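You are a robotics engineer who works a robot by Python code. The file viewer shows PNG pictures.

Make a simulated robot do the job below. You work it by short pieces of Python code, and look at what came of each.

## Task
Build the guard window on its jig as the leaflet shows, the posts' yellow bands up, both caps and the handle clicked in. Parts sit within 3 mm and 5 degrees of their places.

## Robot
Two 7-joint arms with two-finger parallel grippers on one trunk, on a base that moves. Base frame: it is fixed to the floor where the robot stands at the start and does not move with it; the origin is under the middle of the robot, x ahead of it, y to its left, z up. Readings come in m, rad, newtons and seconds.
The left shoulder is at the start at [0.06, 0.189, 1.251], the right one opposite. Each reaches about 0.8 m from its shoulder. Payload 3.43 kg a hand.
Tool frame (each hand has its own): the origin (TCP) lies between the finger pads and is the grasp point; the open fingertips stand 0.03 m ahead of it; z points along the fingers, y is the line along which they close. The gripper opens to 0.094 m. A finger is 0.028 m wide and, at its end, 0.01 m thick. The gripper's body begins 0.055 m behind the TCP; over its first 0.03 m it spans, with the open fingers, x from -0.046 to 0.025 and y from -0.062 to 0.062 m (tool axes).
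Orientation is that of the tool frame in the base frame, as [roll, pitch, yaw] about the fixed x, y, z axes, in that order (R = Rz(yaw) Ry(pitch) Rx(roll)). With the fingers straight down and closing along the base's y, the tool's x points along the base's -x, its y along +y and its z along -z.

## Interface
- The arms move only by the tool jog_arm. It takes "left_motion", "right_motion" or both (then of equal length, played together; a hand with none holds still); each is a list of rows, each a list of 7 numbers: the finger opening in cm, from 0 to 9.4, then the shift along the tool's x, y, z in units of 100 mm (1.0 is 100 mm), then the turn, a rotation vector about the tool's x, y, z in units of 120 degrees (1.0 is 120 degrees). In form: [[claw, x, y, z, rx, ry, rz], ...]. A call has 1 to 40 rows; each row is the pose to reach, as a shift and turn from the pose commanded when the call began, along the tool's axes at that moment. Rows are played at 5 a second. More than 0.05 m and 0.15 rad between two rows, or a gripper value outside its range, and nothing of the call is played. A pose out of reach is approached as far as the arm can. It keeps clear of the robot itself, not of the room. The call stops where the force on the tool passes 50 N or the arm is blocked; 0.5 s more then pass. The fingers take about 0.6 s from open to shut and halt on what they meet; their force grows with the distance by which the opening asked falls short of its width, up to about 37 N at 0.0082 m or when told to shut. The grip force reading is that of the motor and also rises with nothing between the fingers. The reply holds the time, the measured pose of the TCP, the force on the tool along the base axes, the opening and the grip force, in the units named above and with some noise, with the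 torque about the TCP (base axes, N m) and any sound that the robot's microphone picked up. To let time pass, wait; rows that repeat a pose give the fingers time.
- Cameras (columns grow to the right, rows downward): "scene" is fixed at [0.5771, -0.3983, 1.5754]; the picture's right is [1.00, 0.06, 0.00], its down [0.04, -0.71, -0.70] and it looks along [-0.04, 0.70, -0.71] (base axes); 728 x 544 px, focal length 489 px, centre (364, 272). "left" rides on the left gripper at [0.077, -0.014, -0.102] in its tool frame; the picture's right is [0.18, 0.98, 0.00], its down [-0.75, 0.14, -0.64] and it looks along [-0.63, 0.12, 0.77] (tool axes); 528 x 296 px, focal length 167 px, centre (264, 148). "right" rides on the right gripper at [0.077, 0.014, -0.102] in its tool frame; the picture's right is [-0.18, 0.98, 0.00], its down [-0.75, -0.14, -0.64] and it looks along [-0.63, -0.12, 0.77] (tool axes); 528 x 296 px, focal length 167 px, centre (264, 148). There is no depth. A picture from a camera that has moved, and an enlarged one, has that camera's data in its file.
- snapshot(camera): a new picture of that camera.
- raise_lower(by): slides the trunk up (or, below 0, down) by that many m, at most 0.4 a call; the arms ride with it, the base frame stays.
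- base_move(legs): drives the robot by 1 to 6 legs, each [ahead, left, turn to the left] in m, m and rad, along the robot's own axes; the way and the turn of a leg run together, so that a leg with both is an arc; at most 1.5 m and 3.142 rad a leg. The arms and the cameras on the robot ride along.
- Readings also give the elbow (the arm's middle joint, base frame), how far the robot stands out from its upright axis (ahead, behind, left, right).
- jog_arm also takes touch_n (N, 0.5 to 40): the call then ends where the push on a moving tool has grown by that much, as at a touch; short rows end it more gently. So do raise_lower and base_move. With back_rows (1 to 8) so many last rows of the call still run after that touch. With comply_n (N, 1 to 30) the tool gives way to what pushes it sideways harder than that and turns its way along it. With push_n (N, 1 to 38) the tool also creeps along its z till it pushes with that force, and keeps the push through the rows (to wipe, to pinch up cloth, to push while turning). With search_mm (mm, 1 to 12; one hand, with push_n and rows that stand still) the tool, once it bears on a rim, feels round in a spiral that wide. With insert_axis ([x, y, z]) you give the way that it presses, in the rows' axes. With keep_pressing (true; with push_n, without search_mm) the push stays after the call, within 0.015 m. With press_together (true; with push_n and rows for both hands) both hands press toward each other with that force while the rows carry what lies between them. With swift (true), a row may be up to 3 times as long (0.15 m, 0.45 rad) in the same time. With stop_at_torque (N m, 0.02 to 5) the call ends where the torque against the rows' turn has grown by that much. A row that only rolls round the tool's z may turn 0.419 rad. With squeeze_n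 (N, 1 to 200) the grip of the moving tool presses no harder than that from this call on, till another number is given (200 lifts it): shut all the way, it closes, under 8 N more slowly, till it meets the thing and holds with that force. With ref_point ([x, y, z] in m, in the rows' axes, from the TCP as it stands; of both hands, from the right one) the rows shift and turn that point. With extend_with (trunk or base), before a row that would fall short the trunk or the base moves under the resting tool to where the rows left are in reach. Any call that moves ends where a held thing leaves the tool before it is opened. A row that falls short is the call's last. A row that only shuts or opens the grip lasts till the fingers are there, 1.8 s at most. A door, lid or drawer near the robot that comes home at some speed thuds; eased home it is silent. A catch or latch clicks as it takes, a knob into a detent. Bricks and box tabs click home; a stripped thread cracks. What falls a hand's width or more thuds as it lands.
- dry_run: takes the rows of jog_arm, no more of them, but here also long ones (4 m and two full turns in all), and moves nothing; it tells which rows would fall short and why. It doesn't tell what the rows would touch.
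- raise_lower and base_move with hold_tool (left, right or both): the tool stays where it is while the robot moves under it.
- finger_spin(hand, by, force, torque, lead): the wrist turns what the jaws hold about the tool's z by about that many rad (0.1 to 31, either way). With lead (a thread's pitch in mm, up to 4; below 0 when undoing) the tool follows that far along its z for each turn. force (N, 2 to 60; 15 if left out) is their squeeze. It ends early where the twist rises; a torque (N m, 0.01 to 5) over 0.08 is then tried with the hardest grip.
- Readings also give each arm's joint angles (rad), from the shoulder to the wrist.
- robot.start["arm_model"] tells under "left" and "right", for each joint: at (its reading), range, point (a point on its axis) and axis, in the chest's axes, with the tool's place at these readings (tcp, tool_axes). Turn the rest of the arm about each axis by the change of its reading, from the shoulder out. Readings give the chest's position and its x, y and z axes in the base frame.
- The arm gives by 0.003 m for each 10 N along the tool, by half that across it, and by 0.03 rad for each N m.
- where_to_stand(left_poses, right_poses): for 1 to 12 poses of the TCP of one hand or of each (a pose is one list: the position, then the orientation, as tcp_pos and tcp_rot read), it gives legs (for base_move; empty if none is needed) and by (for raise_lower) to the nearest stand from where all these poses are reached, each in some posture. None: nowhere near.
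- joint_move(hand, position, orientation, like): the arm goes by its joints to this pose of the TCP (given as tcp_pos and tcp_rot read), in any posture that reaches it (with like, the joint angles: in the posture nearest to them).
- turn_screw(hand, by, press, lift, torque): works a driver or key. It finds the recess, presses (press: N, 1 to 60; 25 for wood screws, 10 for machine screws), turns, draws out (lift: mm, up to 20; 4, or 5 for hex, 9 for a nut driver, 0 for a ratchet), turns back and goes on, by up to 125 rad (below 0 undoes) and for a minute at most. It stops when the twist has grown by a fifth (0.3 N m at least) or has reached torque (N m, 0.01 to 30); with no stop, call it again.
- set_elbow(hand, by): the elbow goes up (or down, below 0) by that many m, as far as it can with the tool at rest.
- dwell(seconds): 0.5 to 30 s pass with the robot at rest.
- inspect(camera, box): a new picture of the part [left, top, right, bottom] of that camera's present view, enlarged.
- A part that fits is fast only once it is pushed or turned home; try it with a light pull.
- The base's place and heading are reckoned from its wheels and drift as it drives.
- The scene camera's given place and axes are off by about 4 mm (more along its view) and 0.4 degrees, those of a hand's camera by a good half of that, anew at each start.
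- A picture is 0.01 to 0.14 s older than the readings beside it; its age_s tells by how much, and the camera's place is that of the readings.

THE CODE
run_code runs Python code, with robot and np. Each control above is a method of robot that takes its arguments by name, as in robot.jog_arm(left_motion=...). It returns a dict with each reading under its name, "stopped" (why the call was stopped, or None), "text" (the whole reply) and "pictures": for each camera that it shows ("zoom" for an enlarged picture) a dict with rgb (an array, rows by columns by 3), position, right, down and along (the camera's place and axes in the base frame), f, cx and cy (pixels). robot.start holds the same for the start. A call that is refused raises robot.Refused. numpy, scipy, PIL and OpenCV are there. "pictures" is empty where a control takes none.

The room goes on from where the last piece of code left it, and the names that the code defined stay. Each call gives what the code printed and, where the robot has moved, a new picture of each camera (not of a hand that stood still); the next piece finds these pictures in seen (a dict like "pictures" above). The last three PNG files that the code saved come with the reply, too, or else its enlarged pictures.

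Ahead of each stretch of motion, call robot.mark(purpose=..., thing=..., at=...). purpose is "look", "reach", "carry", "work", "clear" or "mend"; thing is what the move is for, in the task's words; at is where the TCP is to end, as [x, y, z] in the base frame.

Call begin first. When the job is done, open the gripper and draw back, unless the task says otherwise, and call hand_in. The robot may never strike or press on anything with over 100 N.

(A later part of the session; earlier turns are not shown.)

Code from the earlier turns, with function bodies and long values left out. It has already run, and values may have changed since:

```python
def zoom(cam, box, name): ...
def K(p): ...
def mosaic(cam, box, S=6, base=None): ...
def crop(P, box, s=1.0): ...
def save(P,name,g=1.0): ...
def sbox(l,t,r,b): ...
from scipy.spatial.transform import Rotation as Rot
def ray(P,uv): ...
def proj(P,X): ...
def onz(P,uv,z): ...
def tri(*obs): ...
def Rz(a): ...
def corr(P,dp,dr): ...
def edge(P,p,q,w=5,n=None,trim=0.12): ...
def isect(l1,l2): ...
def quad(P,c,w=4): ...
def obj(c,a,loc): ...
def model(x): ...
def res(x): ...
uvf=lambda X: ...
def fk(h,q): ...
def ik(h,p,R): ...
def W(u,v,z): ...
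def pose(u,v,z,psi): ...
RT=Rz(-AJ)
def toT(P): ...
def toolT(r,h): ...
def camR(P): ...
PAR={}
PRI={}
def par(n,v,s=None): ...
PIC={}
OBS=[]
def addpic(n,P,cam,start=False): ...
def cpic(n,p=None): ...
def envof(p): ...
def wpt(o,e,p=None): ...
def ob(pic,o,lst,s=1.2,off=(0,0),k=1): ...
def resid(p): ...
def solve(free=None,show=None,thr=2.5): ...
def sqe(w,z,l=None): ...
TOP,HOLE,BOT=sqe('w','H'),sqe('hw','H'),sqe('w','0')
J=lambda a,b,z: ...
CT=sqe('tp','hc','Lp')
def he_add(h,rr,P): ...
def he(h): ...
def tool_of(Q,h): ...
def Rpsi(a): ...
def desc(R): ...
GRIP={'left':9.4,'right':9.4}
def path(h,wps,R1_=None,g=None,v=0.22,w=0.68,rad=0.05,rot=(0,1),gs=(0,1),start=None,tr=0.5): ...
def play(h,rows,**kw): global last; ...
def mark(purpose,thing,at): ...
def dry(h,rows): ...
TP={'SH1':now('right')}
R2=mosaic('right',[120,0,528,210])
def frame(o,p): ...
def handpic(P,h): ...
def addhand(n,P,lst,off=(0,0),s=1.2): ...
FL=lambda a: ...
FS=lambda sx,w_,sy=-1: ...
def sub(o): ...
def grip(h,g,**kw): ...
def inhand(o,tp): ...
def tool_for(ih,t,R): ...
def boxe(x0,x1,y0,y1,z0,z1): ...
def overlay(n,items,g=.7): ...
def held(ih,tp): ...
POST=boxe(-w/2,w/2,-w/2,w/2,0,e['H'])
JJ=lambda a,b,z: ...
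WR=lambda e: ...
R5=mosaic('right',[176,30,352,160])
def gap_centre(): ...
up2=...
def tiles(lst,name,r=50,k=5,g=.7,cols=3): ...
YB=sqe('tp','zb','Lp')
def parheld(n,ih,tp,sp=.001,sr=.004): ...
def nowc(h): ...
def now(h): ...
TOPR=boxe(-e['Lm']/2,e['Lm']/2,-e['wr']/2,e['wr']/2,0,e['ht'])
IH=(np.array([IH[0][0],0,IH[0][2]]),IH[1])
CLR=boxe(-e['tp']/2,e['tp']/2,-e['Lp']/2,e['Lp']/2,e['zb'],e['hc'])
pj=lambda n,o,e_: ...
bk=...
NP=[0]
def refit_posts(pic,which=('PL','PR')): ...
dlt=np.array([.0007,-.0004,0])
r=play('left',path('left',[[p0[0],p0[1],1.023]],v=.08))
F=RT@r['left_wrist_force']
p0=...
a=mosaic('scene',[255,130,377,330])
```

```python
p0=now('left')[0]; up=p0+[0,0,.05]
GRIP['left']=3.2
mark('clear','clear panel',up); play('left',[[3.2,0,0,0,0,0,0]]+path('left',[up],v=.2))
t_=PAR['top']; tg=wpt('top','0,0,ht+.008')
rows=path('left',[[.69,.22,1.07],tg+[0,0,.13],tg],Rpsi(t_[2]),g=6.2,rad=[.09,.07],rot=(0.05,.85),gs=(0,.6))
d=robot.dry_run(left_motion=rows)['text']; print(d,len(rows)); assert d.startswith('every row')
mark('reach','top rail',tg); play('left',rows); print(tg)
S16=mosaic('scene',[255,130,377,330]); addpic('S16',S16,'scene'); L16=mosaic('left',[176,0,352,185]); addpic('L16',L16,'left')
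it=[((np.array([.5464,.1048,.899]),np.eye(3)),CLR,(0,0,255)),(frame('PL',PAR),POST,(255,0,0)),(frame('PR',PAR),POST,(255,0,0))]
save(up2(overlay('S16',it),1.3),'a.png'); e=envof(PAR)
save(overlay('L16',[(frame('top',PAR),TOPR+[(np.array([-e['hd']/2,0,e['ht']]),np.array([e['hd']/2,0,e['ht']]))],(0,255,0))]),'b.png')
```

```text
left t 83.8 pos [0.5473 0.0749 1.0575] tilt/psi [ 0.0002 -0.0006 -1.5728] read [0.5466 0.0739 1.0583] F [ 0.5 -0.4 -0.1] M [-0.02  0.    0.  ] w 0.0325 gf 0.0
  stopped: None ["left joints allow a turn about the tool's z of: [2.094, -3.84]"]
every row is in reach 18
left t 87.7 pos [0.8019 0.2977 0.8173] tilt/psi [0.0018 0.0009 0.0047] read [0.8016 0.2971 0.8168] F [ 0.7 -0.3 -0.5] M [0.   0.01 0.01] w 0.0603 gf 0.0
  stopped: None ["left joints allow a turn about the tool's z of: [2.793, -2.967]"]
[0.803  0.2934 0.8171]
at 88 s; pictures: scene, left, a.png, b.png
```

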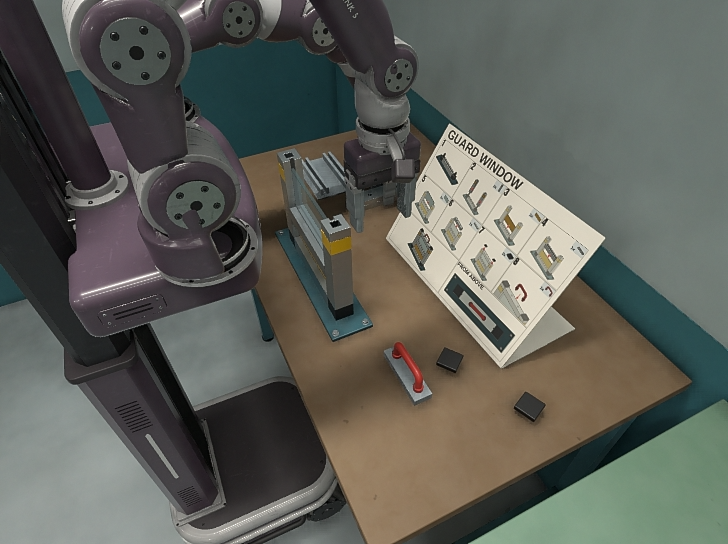

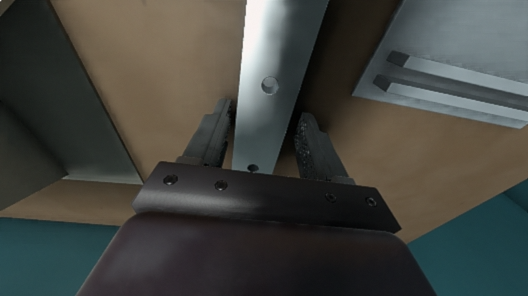

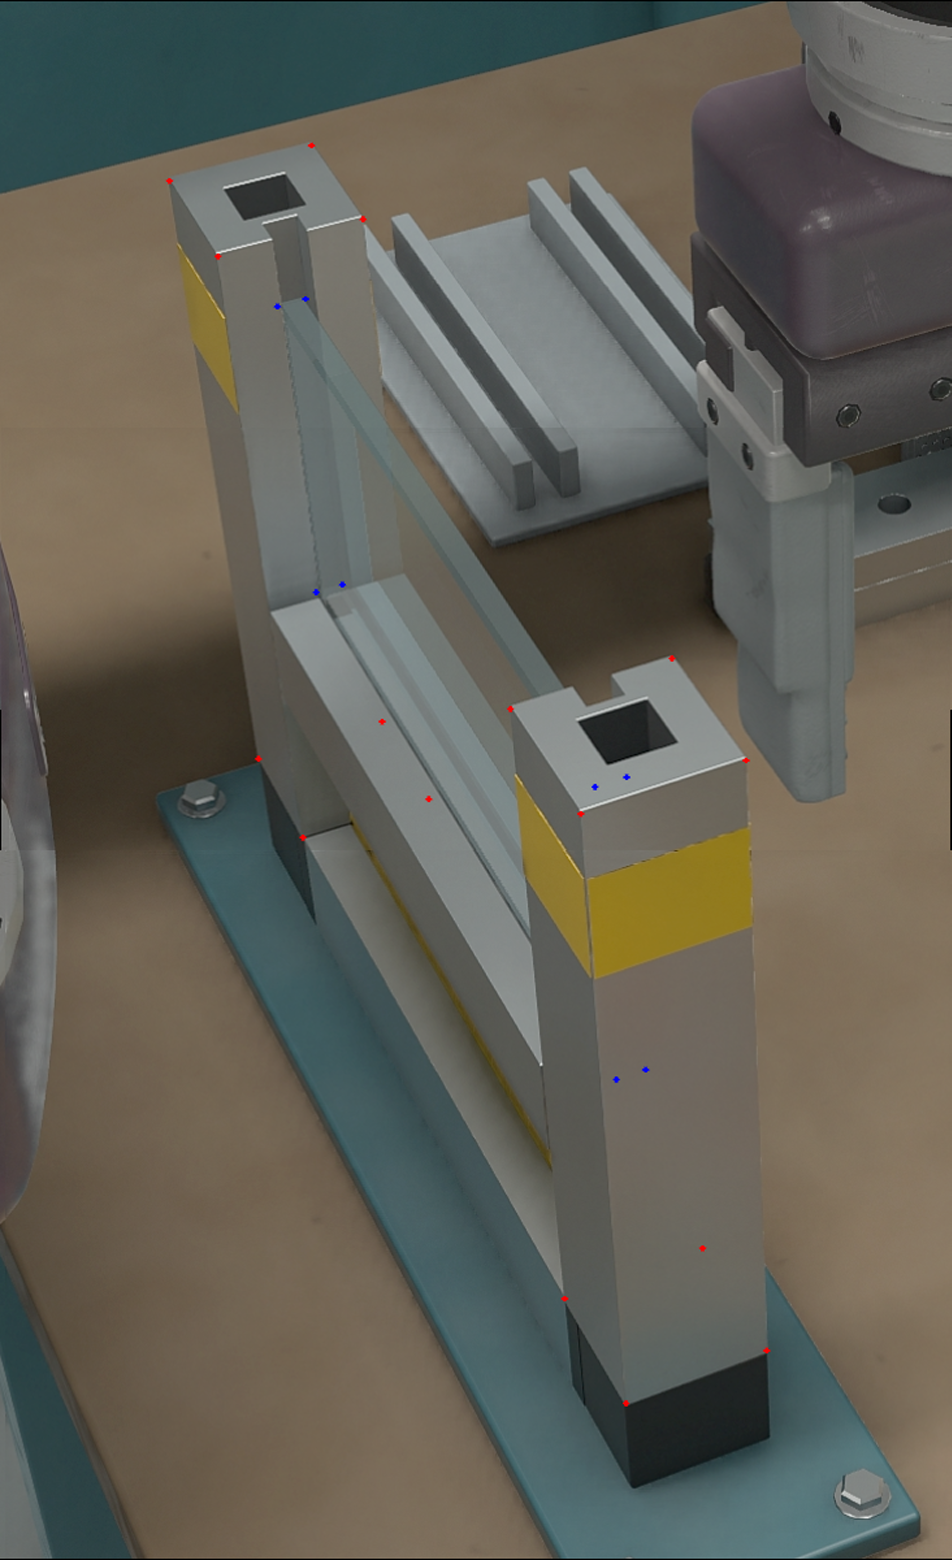

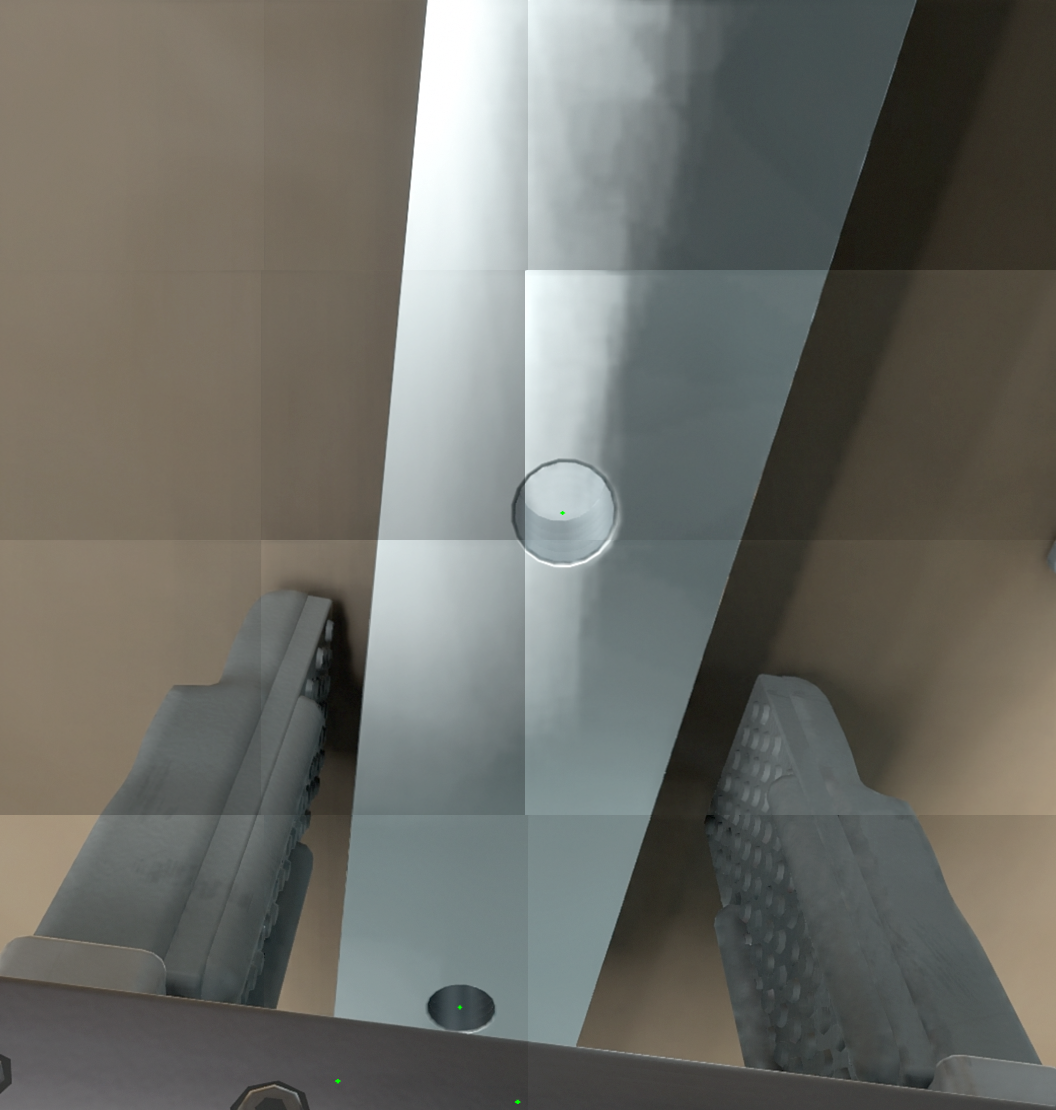

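```python
r=play('left',[[5.0,0,-.035,0,0,0,0],[0,0,-.035,0,0,0,0]])
assert 0.036<r['left_width']<0.046
post=now('left'); L17=mosaic('left',[176,0,352,185]); addpic('L17',L17,'left')
IH=inhand('top',nowc('left')); print(IH); IH=(np.array([IH[0][0],0,IH[0][2]]),IH[1])
gc,ga,gl=gap_centre()
tg,Rg=tool_for(IH,gc+[0,0,.007],Rz(ga-np.pi/2)); print(tg,desc(Rg))
p0=post[0]
rows=path('left',[p0+[0,0,.16],[.69,.19,1.10],[tg[0],tg[1],1.10],tg],Rg,rad=[.09,.08,.025],rot=(.22,.9),v=.21)
# clearance of the held rail to the leaflet and the posts along the path
Lf=np.array([[.737,.151,.78],[.7655,-.267,.78],[.9276,-.2514,1.035],[.899,.178,1.035]])
LP=np.array([Lf[0]*(1-a)*(1-b)+Lf[1]*a*(1-b)+Lf[2]*a*b+Lf[3]*(1-a)*b for a in np.linspace(0,1,30) for b in np.linspace(0,1,30)])
PP=np.array([[.5465+du,v_,z_] for du in(-.02,.02) for v_ in np.linspace(-.035,.245,29) for z_ in np.linspace(.8,1.024,20)])
RP=np.array([[x_,y_,.037] for x_ in np.linspace(-.108,.108,12) for y_ in(-.02,.02)])
from scipy.spatial.distance import cdist
for rw in rows:
    X=post[0]+(np.array(rw[1:4])/10+RP@Rot.from_rotvec(np.array(rw[4:])*np.radians(120)).as_matrix().T)@post[1].T
    print(X.mean(0).round(3),cdist(X,LP).min().round(3),cdist(X,PP).min().round(3))
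dry('left',rows)
```

```text
left t 88.7 pos [0.8026 0.2937 0.8173] tilt/psi [0.0037 0.0008 0.0059] read [0.8027 0.2936 0.8168] F [-0.  -0.7  0.8] M [ 0.04 -0.18  0.05] w 0.0397 gf 37.1
  stopped: None ["left joints allow a turn about the tool's z of: [2.793, -2.967]"]
(array([-0.0004, -0.0005,  0.0371]), array([[-1.    ,  0.0007,  0.0008],
       [ 0.0007,  1.    ,  0.0037],
       [-0.0008,  0.0037, -1.    ]]))
[0.5462 0.1051 1.0684] [ 0.0008 -0.0037 -1.5739]
[0.803 0.294 0.786] 0.121 0.132
[0.803 0.294 0.804] 0.119 0.131
[0.803 0.294 0.833] 0.116 0.131
[0.802 0.293 0.863] 0.113 0.131
[0.799 0.291 0.893] 0.107 0.127
[0.793 0.285 0.922] 0.093 0.121
[0.783 0.275 0.949] 0.066 0.113
[0.769 0.263 0.973] 0.033 0.103
[0.753 0.248 0.994] 0.031 0.092
[0.736 0.232 1.013] 0.044 0.08
[0.718 0.216 1.03 ] 0.075 0.069
[0.697 0.2   1.044] 0.109 0.059
[0.674 0.183 1.055] 0.144 0.052
[0.649 0.167 1.061] 0.18 0.045
[0.624 0.151 1.063] 0.214 0.041
[0.598 0.135 1.063] 0.249 0.039
[0.571 0.12  1.063] 0.275 0.042
[0.55  0.107 1.054] 0.288 0.03
[0.546 0.105 1.037] 0.282 0.013
[0.546 0.105 1.031] 0.279 0.007
every row is in reach
at 89 s; pictures: scene, left, 668_zoom.png, 669_zoom.png, 670_zoom.png
```

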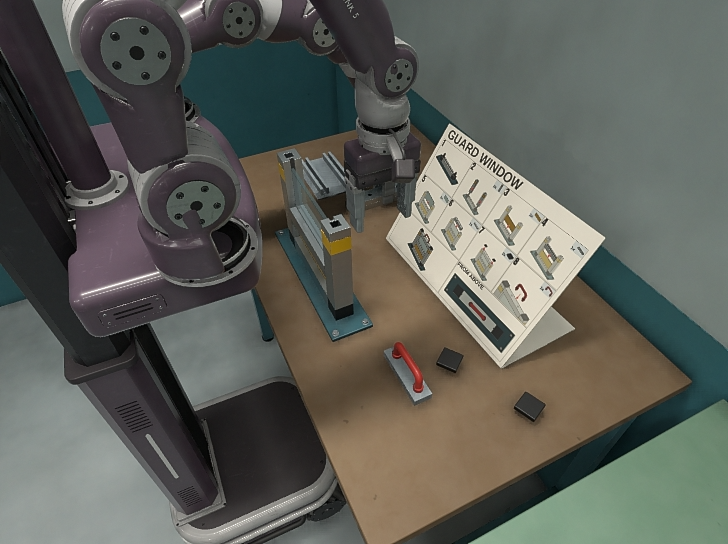

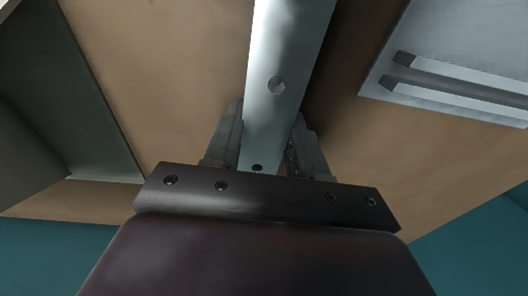

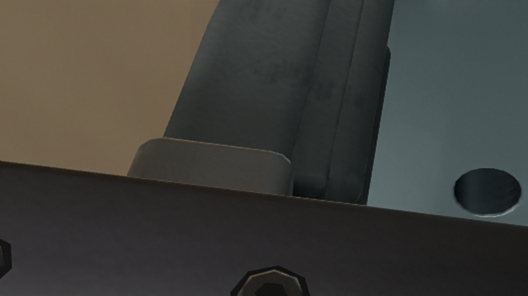

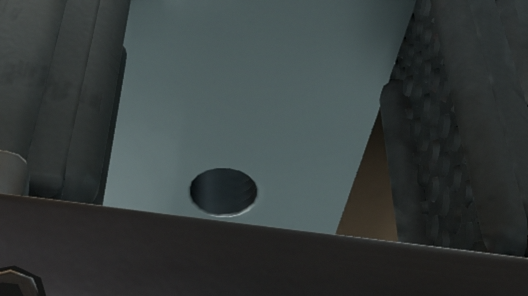

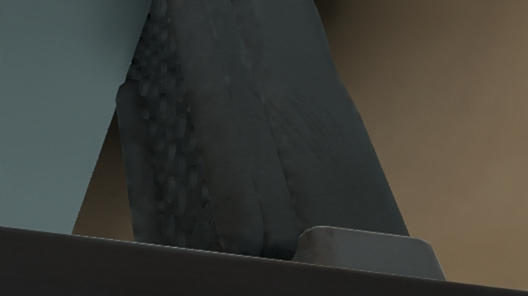

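```python
rows=path('left',[p0+[0,0,.22],[.69,.24,1.10],[tg[0],tg[1],1.10],tg],Rg,rad=[.12,.08,.025],rot=(.3,.93),v=.21)
cl=[]
for rw in rows:
    X=post[0]+(np.array(rw[1:4])/10+RP@Rot.from_rotvec(np.array(rw[4:])*np.radians(120)).as_matrix().T)@post[1].T
    cl.append((cdist(X,LP).min(),cdist(X,PP).min()))
cl=np.array(cl); print(cl.T.round(3)); assert cl[:,0].min()>.055 and cl[:-3,1].min()>.03
d=robot.dry_run(left_motion=rows)['text']; print(d); assert d.startswith('every row')
mark('carry','top rail',tg-[0,0,.036]); play('left',rows)
R18=mosaic('right',[250,110,338,185]); S18=mosaic('scene',[255,90,377,240]); TP['S18']=now('left')
addpic('R18',R18,'right');addpic('S18',S18,'scene')
it=[(held(IH,TP['S18']),TOPR,(0,0,255)),(frame('PL',PAR),POST,(255,0,0)),(frame('PR',PAR),POST,(255,0,0))]
save(up2(overlay('S18',it),1.5),'b.png');save(up2(overlay('R18',it),2),'a.png')
parheld('th',IH,TP['S18']); print(PAR['th'],gap_centre())
```

```text
[[0.121 0.119 0.116 0.113 0.11  0.106 0.099 0.078 0.055 0.054 0.074 0.094 0.124 0.156 0.187 0.217 0.249 0.279 0.288 0.282 0.279]
 [0.132 0.131 0.131 0.131 0.131 0.129 0.124 0.117 0.108 0.095 0.082 0.072 0.061 0.051 0.042 0.039 0.039 0.041 0.03  0.013 0.007]]
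Traceback (most recent call last):
  File "code48", line 7, in <module>
    cl=np.array(cl); print(cl.T.round(3)); assert cl[:,0].min()>.055 and cl[:-3,1].min()>.03
                                                  ^^^^^^^^^^^^^^^^^^^^^^^^^^^^^^^^^^^^^^^^^^
AssertionError
at 89 s; pictures: none, as the robot has not moved
```

```python
d=robot.dry_run(left_motion=rows)['text']; print(d); assert d.startswith('every row')
mark('carry','top rail',tg-[0,0,.036]); play('left',rows)
R18=mosaic('right',[250,110,338,185]); S18=mosaic('scene',[255,90,377,240]); TP['S18']=now('left')
addpic('R18',R18,'right');addpic('S18',S18,'scene')
it=[(held(IH,TP['S18']),TOPR,(0,0,255)),(frame('PL',PAR),POST,(255,0,0)),(frame('PR',PAR),POST,(255,0,0))]
save(up2(overlay('S18',it),1.5),'b.png');save(up2(overlay('R18',it),2),'a.png')
parheld('th',IH,TP['S18']); print(PAR['th'],gap_centre())
```

```text
every row is in reach
left t 93.3 pos [0.5457 0.1048 1.0671] tilt/psi [-0.0002 -0.0046 -1.5775] read [0.5463 0.1042 1.067 ] F [ 0.4 -0.1 -3.1] M [ 0.02 -0.   -0.01] w 0.0397 gf 37.3
  stopped: None ["left joints allow a turn about the tool's z of: [1.92, -3.84]"]
[ 0.5461  0.1041  1.0299 -0.0014 -0.0003 -1.576 ] (array([0.5464, 0.1047, 1.0243]), np.float64(-0.0024358739556325187), np.float64(0.21635190381767905))
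at 93 s; pictures: scene, left, b.png, a.png
```

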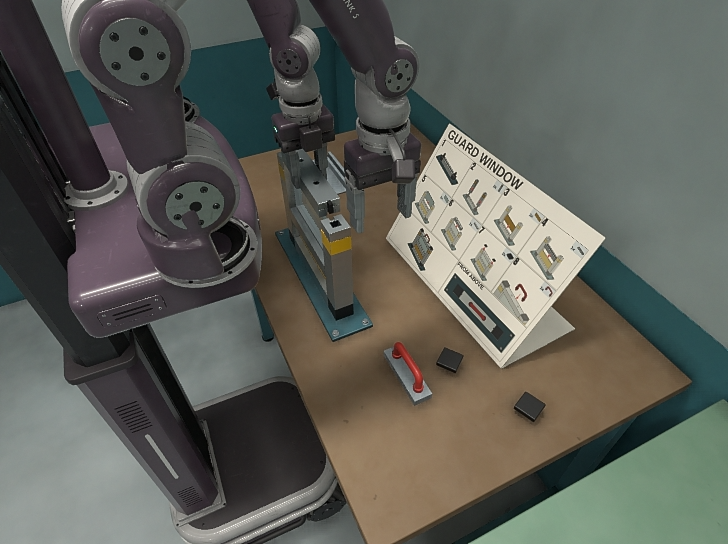

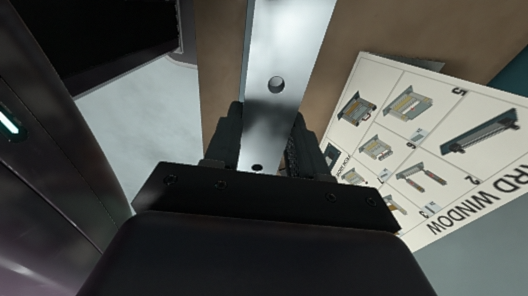

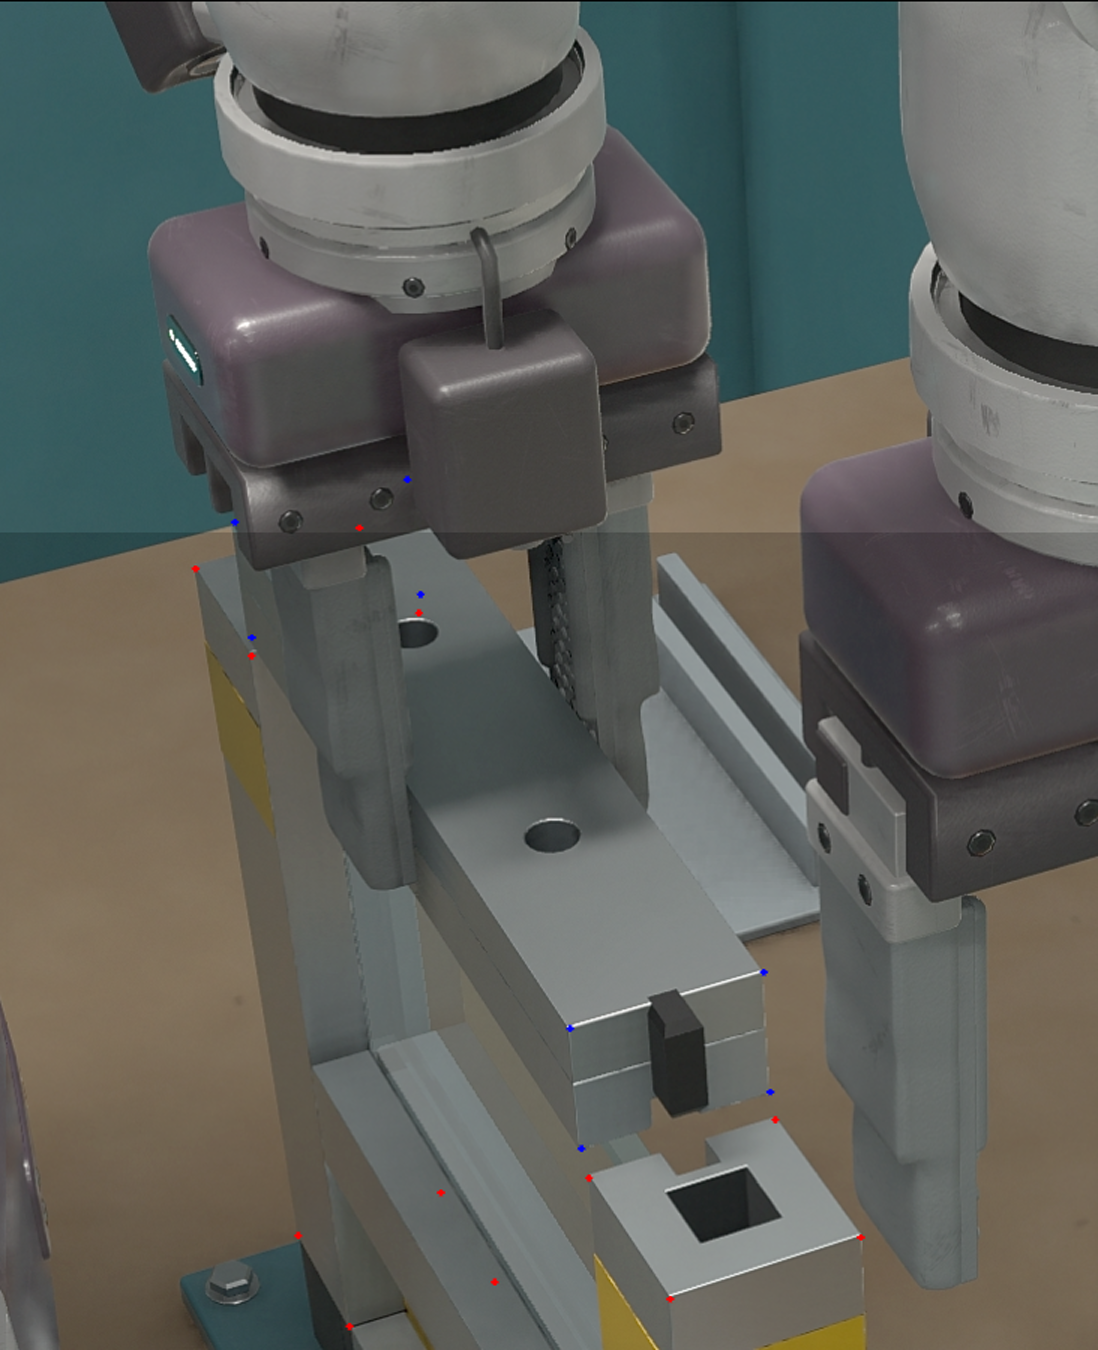

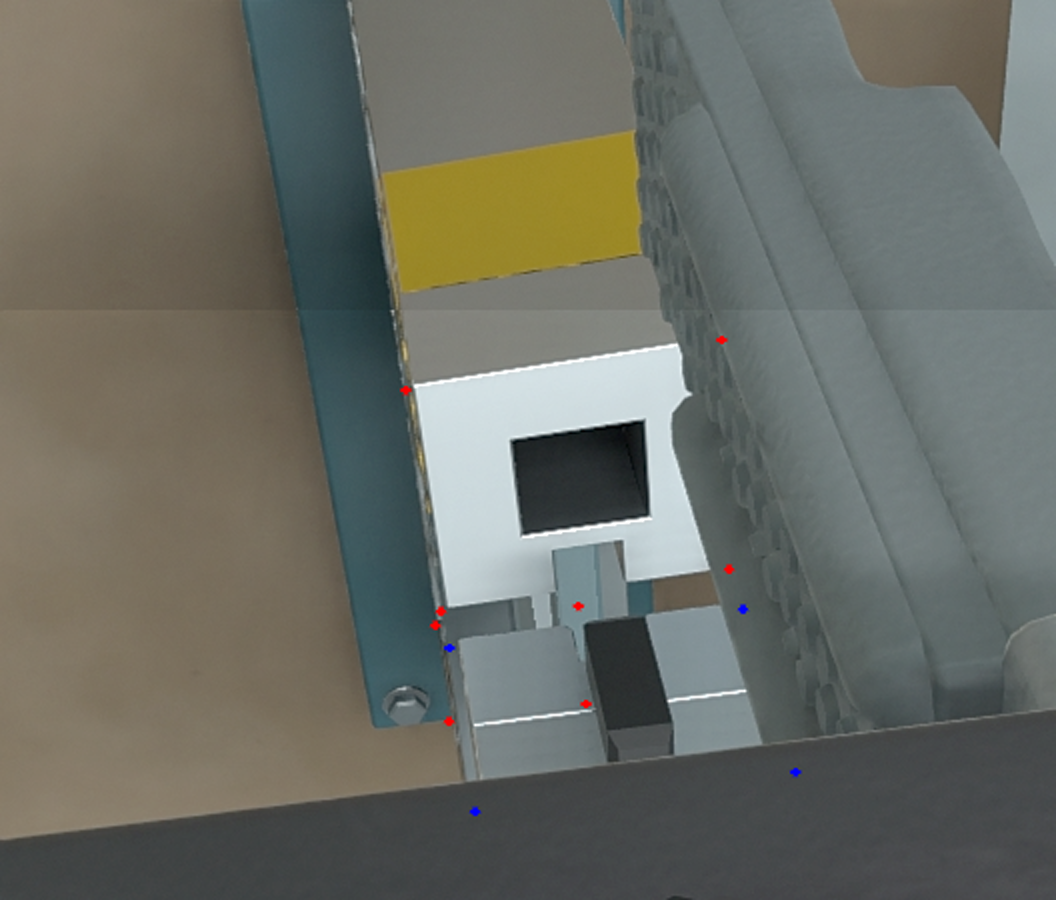

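```python
p0,R0t=now('left'); dlt=np.array([.0005,.0006,0])
r=play('left',path('left',[p0+dlt-[0,0,.003],p0+dlt-[0,0,.043]],Rz(.003)@R0t,v=.025,rad=.002,tr=.2,rot=(0,.15)),touch_n=7)
S19=mosaic('scene',[255,110,377,240]); save(up2(S19['rgb'],1.5),'a.png',.7)
```

```text
left t 95.8 pos [0.5461 0.1049 1.0311] tilt/psi [-0.0009 -0.0027 -1.5759] read [0.5459 0.1038 1.0322] F [-0.2  0.5 -1.4] M [0.   0.02 0.02] w 0.0397 gf 37.4
  stopped: stopped in row 10 (left hand): the force on the tool changed by as much as was asked; the commanded pose now lies on the row's line, as far along as the tool got ["left joints allow a turn about the tool's z of: [2.094, -3.84]", "stopped in row 10 (left hand): the force on the tool changed by as much as was asked; the commanded pose now lies on the row's line, as far along as the tool got"]
at 96 s; pictures: scene, left, a.png
```

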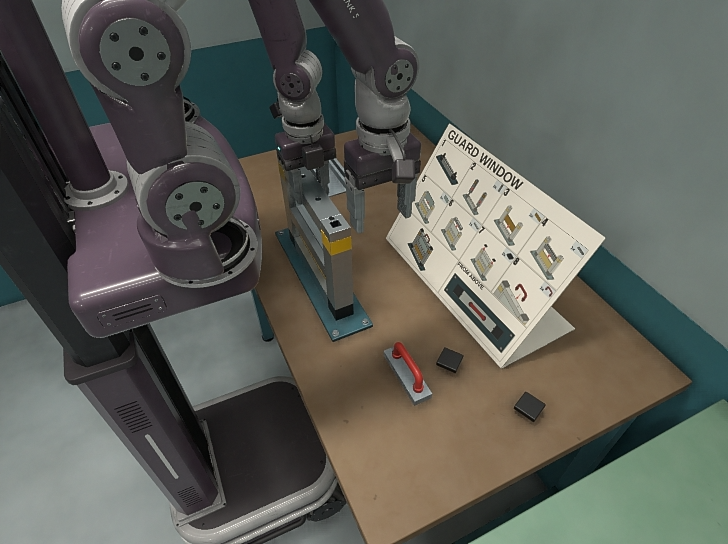

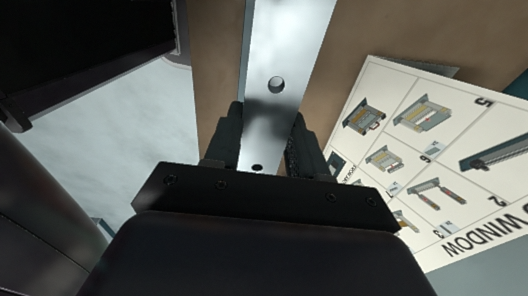

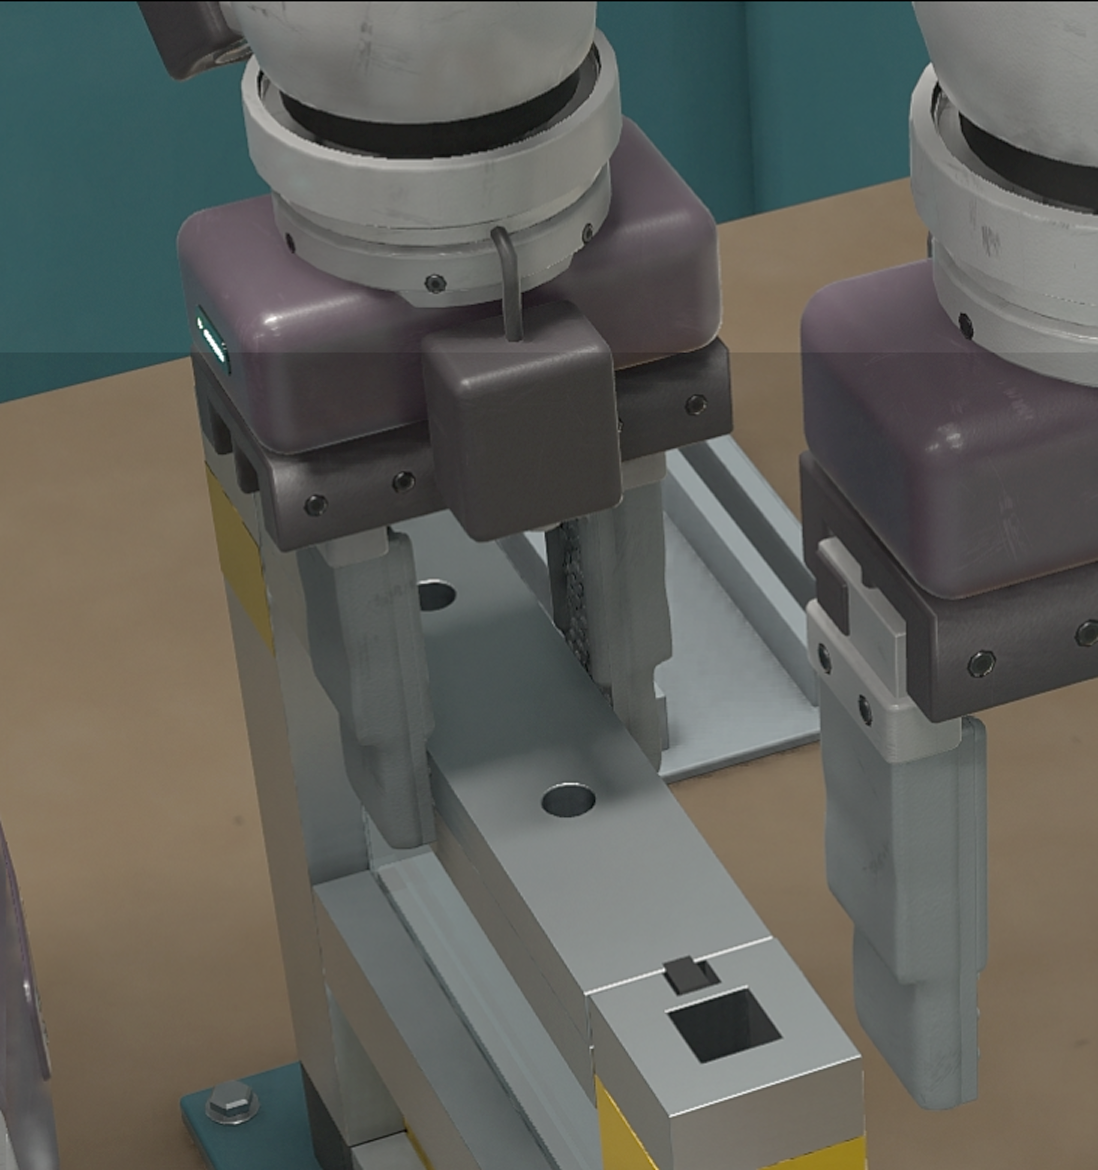

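```python
p0=now('left')[0]; parkL=np.array([.70,.35,1.12])
GRIP['left']=6.2
rows=[[6.2,0,0,0,0,0,0]]+path('left',[[p0[0],p0[1],1.11],parkL],v=.2,rad=.045)
d=robot.dry_run(left_motion=rows)['text']; print(d); assert d.startswith('every row')
mark('clear','top rail',parkL); play('left',rows)
S20=mosaic('scene',[255,130,377,250]); addpic('S20',S20,'scene'); S21=mosaic('scene',[375,330,555,430]); addpic('S21',S21,'scene'); R21=mosaic('right',[176,0,300,60]); addpic('R21',R21,'right')
e=envof(PAR); CAP=boxe(-e['cw']/2,e['cw']/2,-e['cw']/2,e['cw']/2,e['ch']-.008,e['ch'])
it=[(frame('cap1',PAR),CAP,(0,255,0)),(frame('cap2',PAR),CAP,(0,255,0))]
save(up2(overlay('S21',it),1.5),'a.png'); save(up2(overlay('R11',it,.55),2),'b.png'); save(up2(overlay('R21',it),2),'c.png')
```

```text
every row is in reach
left t 99.4 pos [0.7003 0.352  1.1208] tilt/psi [-0.0006 -0.001  -1.5758] read [0.6985 0.3517 1.1224] F [ 0.4 -0.  -0.6] M [ 0.03  0.01 -0.01] w 0.0617 gf 0.2
  stopped: None ["left joints allow a turn about the tool's z of: [1.047, -4.712]"]
at 99 s; pictures: scene, left, a.png, b.png, c.png
```

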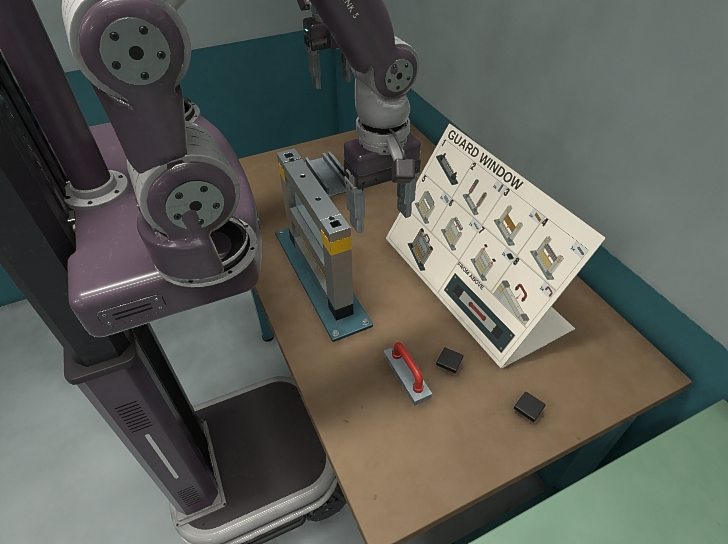

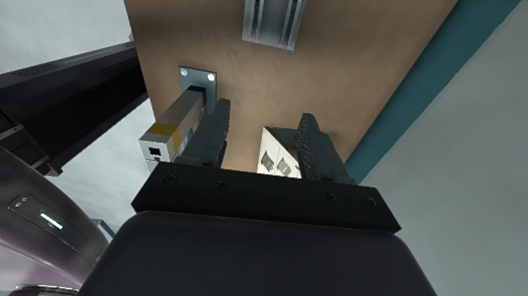

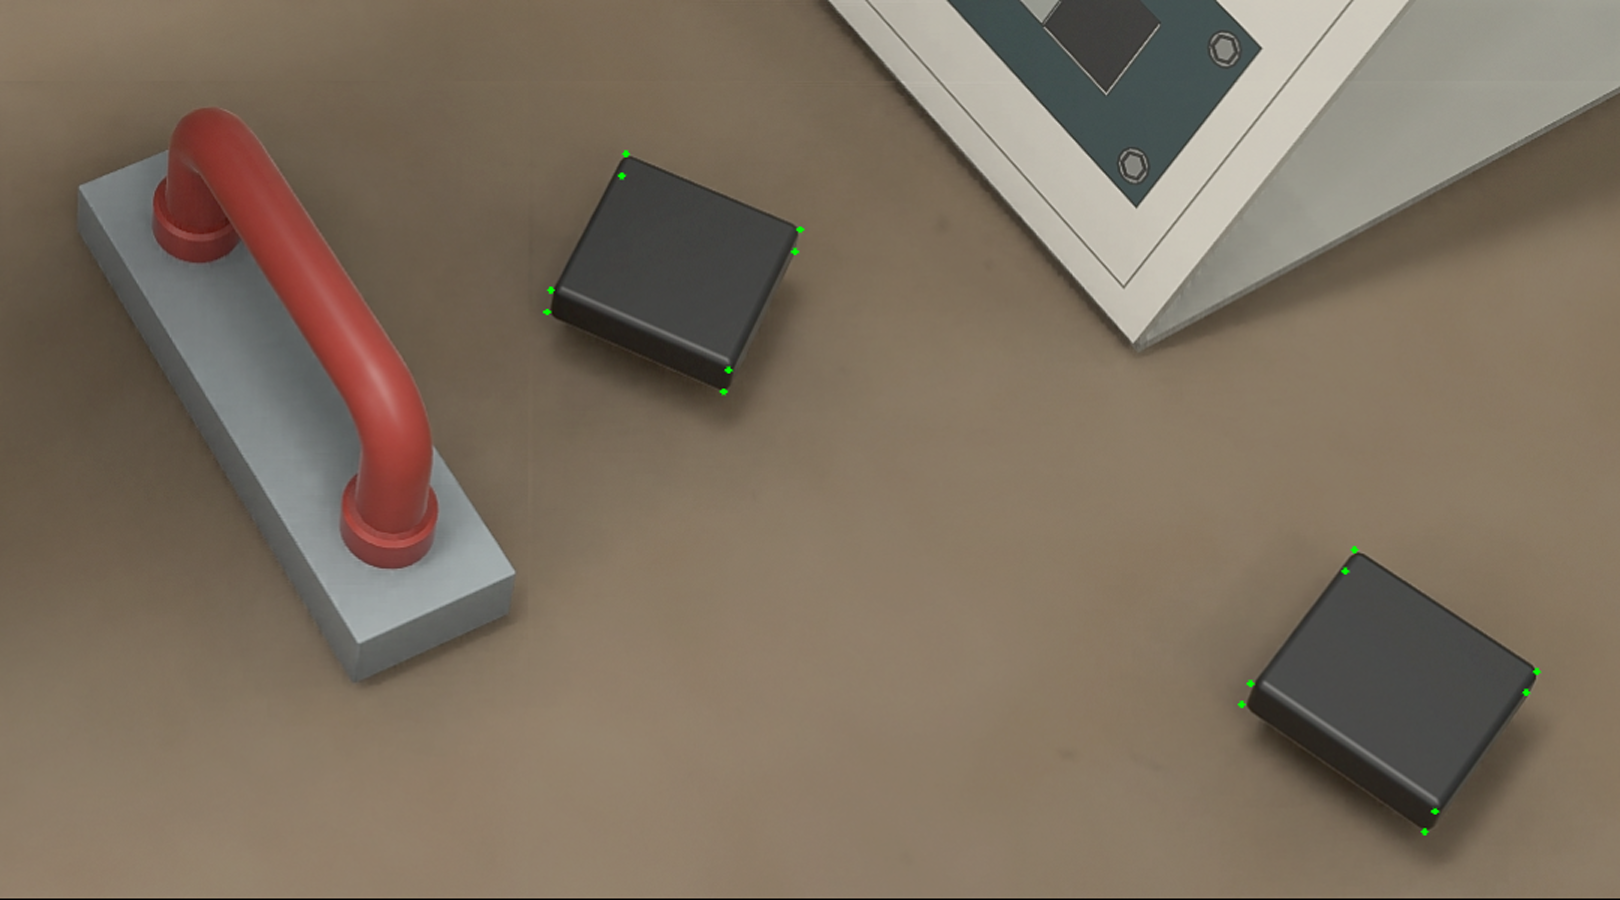

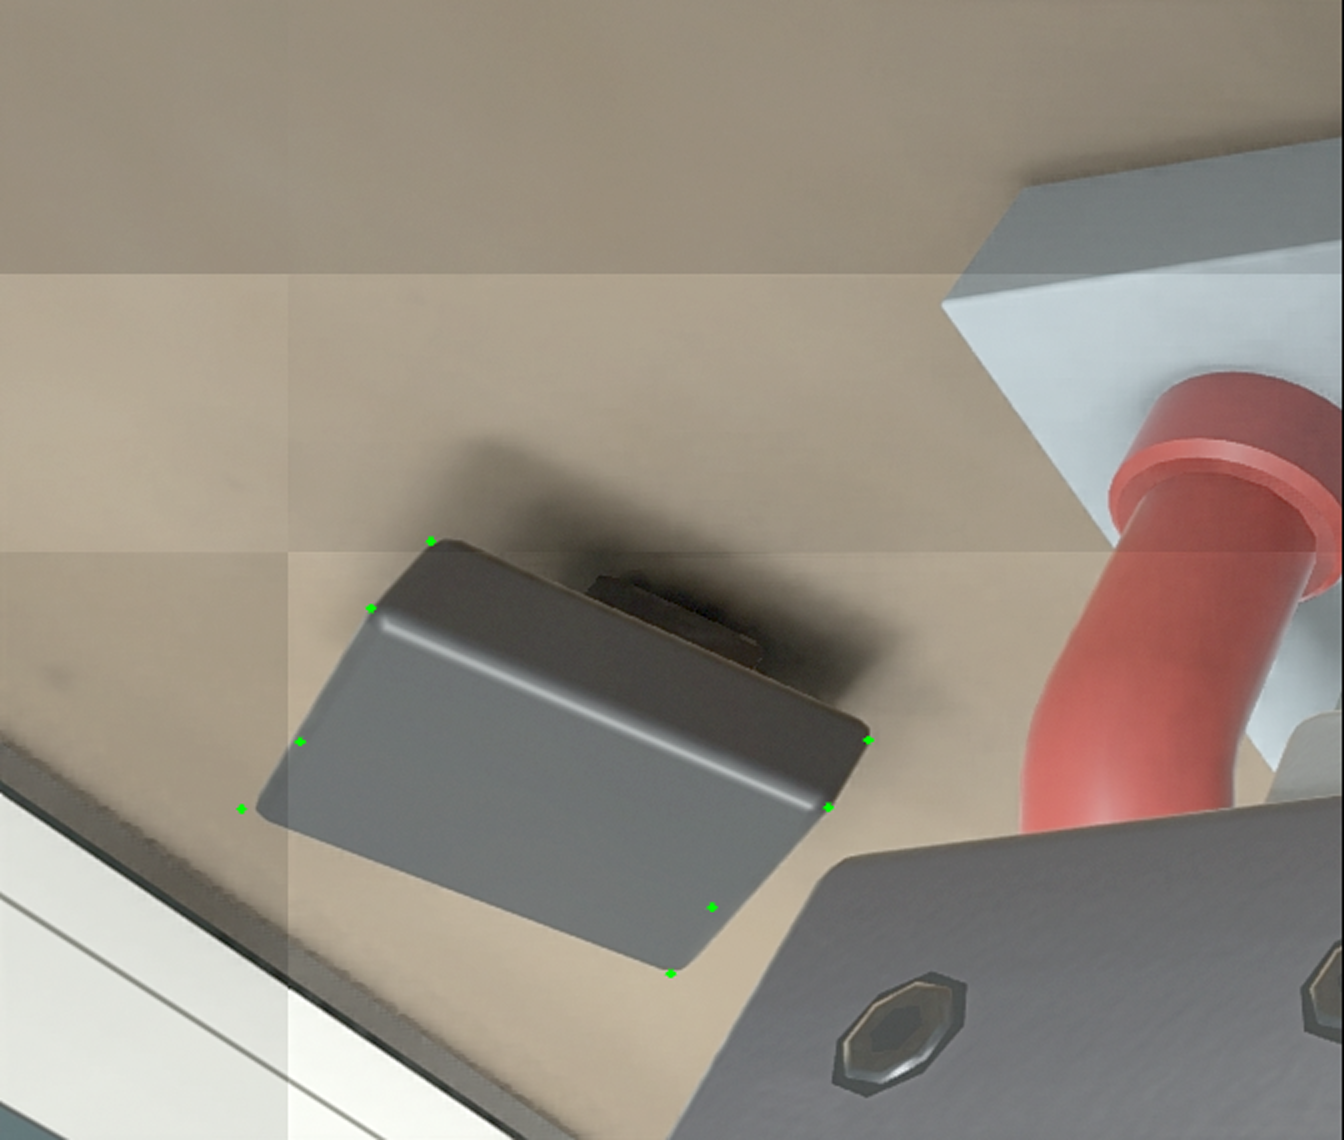

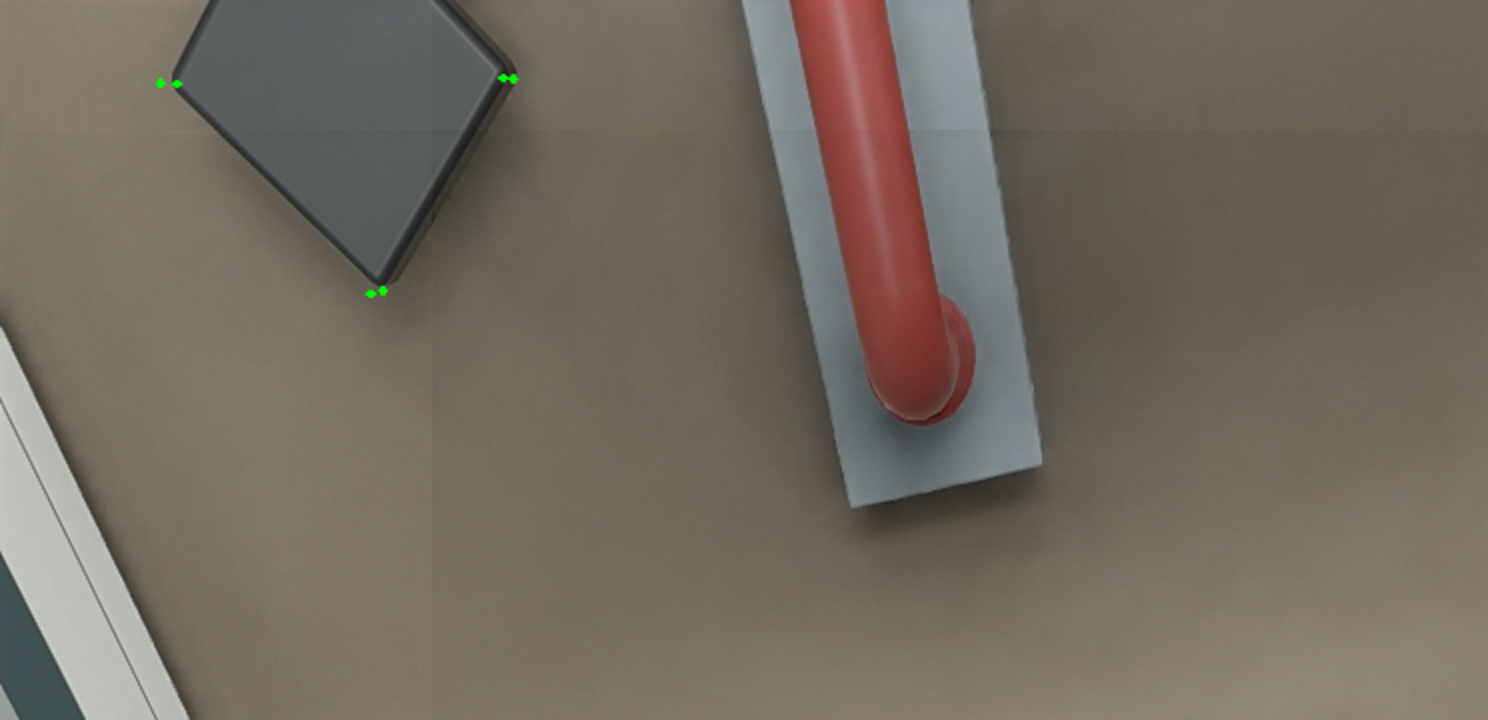

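```python
def hcam(P,h):
    Q=handpic(P,h); Rc=camR(Q); e_=PAR[h]; return corr(Q,Rc@e_[:3],Rc@e_[3:])
def ony(P,uv,y):
    o,d=ray(P,uv); return o+d*(y-o[1])/d[1]
print(ony(hcam(R2,'right'),np.array([461,527])/.75,-.0345),ony(hcam(R2,'right'),np.array([502,633])/.75,-.0345),ony(hcam(R5,'right'),(274,522),-.035),ony(hcam(R5,'right'),(330,663),-.035))
refit_posts('S20')
par('tr',[.5462,.1045,.995,0,0,-np.pi/2],[.001,.001,.0003,.005,.005,.01])
c=PAR['cap1']; tg=wpt('cap1','0,0,ch+.030+.012')
rows=path('right',[tg+[0,0,.12],tg],Rpsi(c[2]+np.pi/2),g=6.0,rad=.07,rot=(0,.8),gs=(0,.6))
d=robot.dry_run(right_motion=rows)['text']; print(d,len(rows)); assert d.startswith('every row')
mark('reach','first cap',tg-[0,0,.02]); play('right',rows); print(tg)
R22=mosaic('right',[198,70,330,180]); addpic('R22',R22,'right'); S22=mosaic('scene',[400,300,522,391]); addpic('S22',S22,'scene'); TP['S22']=now('right')
CAP=boxe(-.02,.02,-.02,.02,.010,.02)
it=[(frame('cap1',PAR),CAP,(0,255,0))]
save(up2(overlay('R22',it,.6),1.5),'a.png'); save(up2(overlay('S22',it),1.5),'b.png')
save(up2(overlay('S20',[(frame('tr',PAR),TOPR+[(np.array([-e['hd']/2,0,e['ht']]),np.array([e['hd']/2,0,e['ht']]))],(0,255,0))]),2),'c.png')
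```

```text
[ 0.0148 -0.0345  0.0272] [-0.0113 -0.0345  0.0267] [ 0.0152 -0.035   0.0269] [-0.011  -0.035   0.0268]
every row is in reach 10
right t 102.4 pos [ 0.6815 -0.2187  0.8422] tilt/psi [-0.0003 -0.0032  2.1798] read [ 0.6806 -0.2189  0.8431] F [-0.2  0.2  0.5] M [ 0.03 -0.01  0.05] w 0.0599 gf 0.1
  stopped: None ["right joints allow a turn about the tool's z of: [5.411, -0.524]"]
[ 0.68   -0.2188  0.8426]
at 102 s; pictures: scene, right, a.png, b.png, c.png
```

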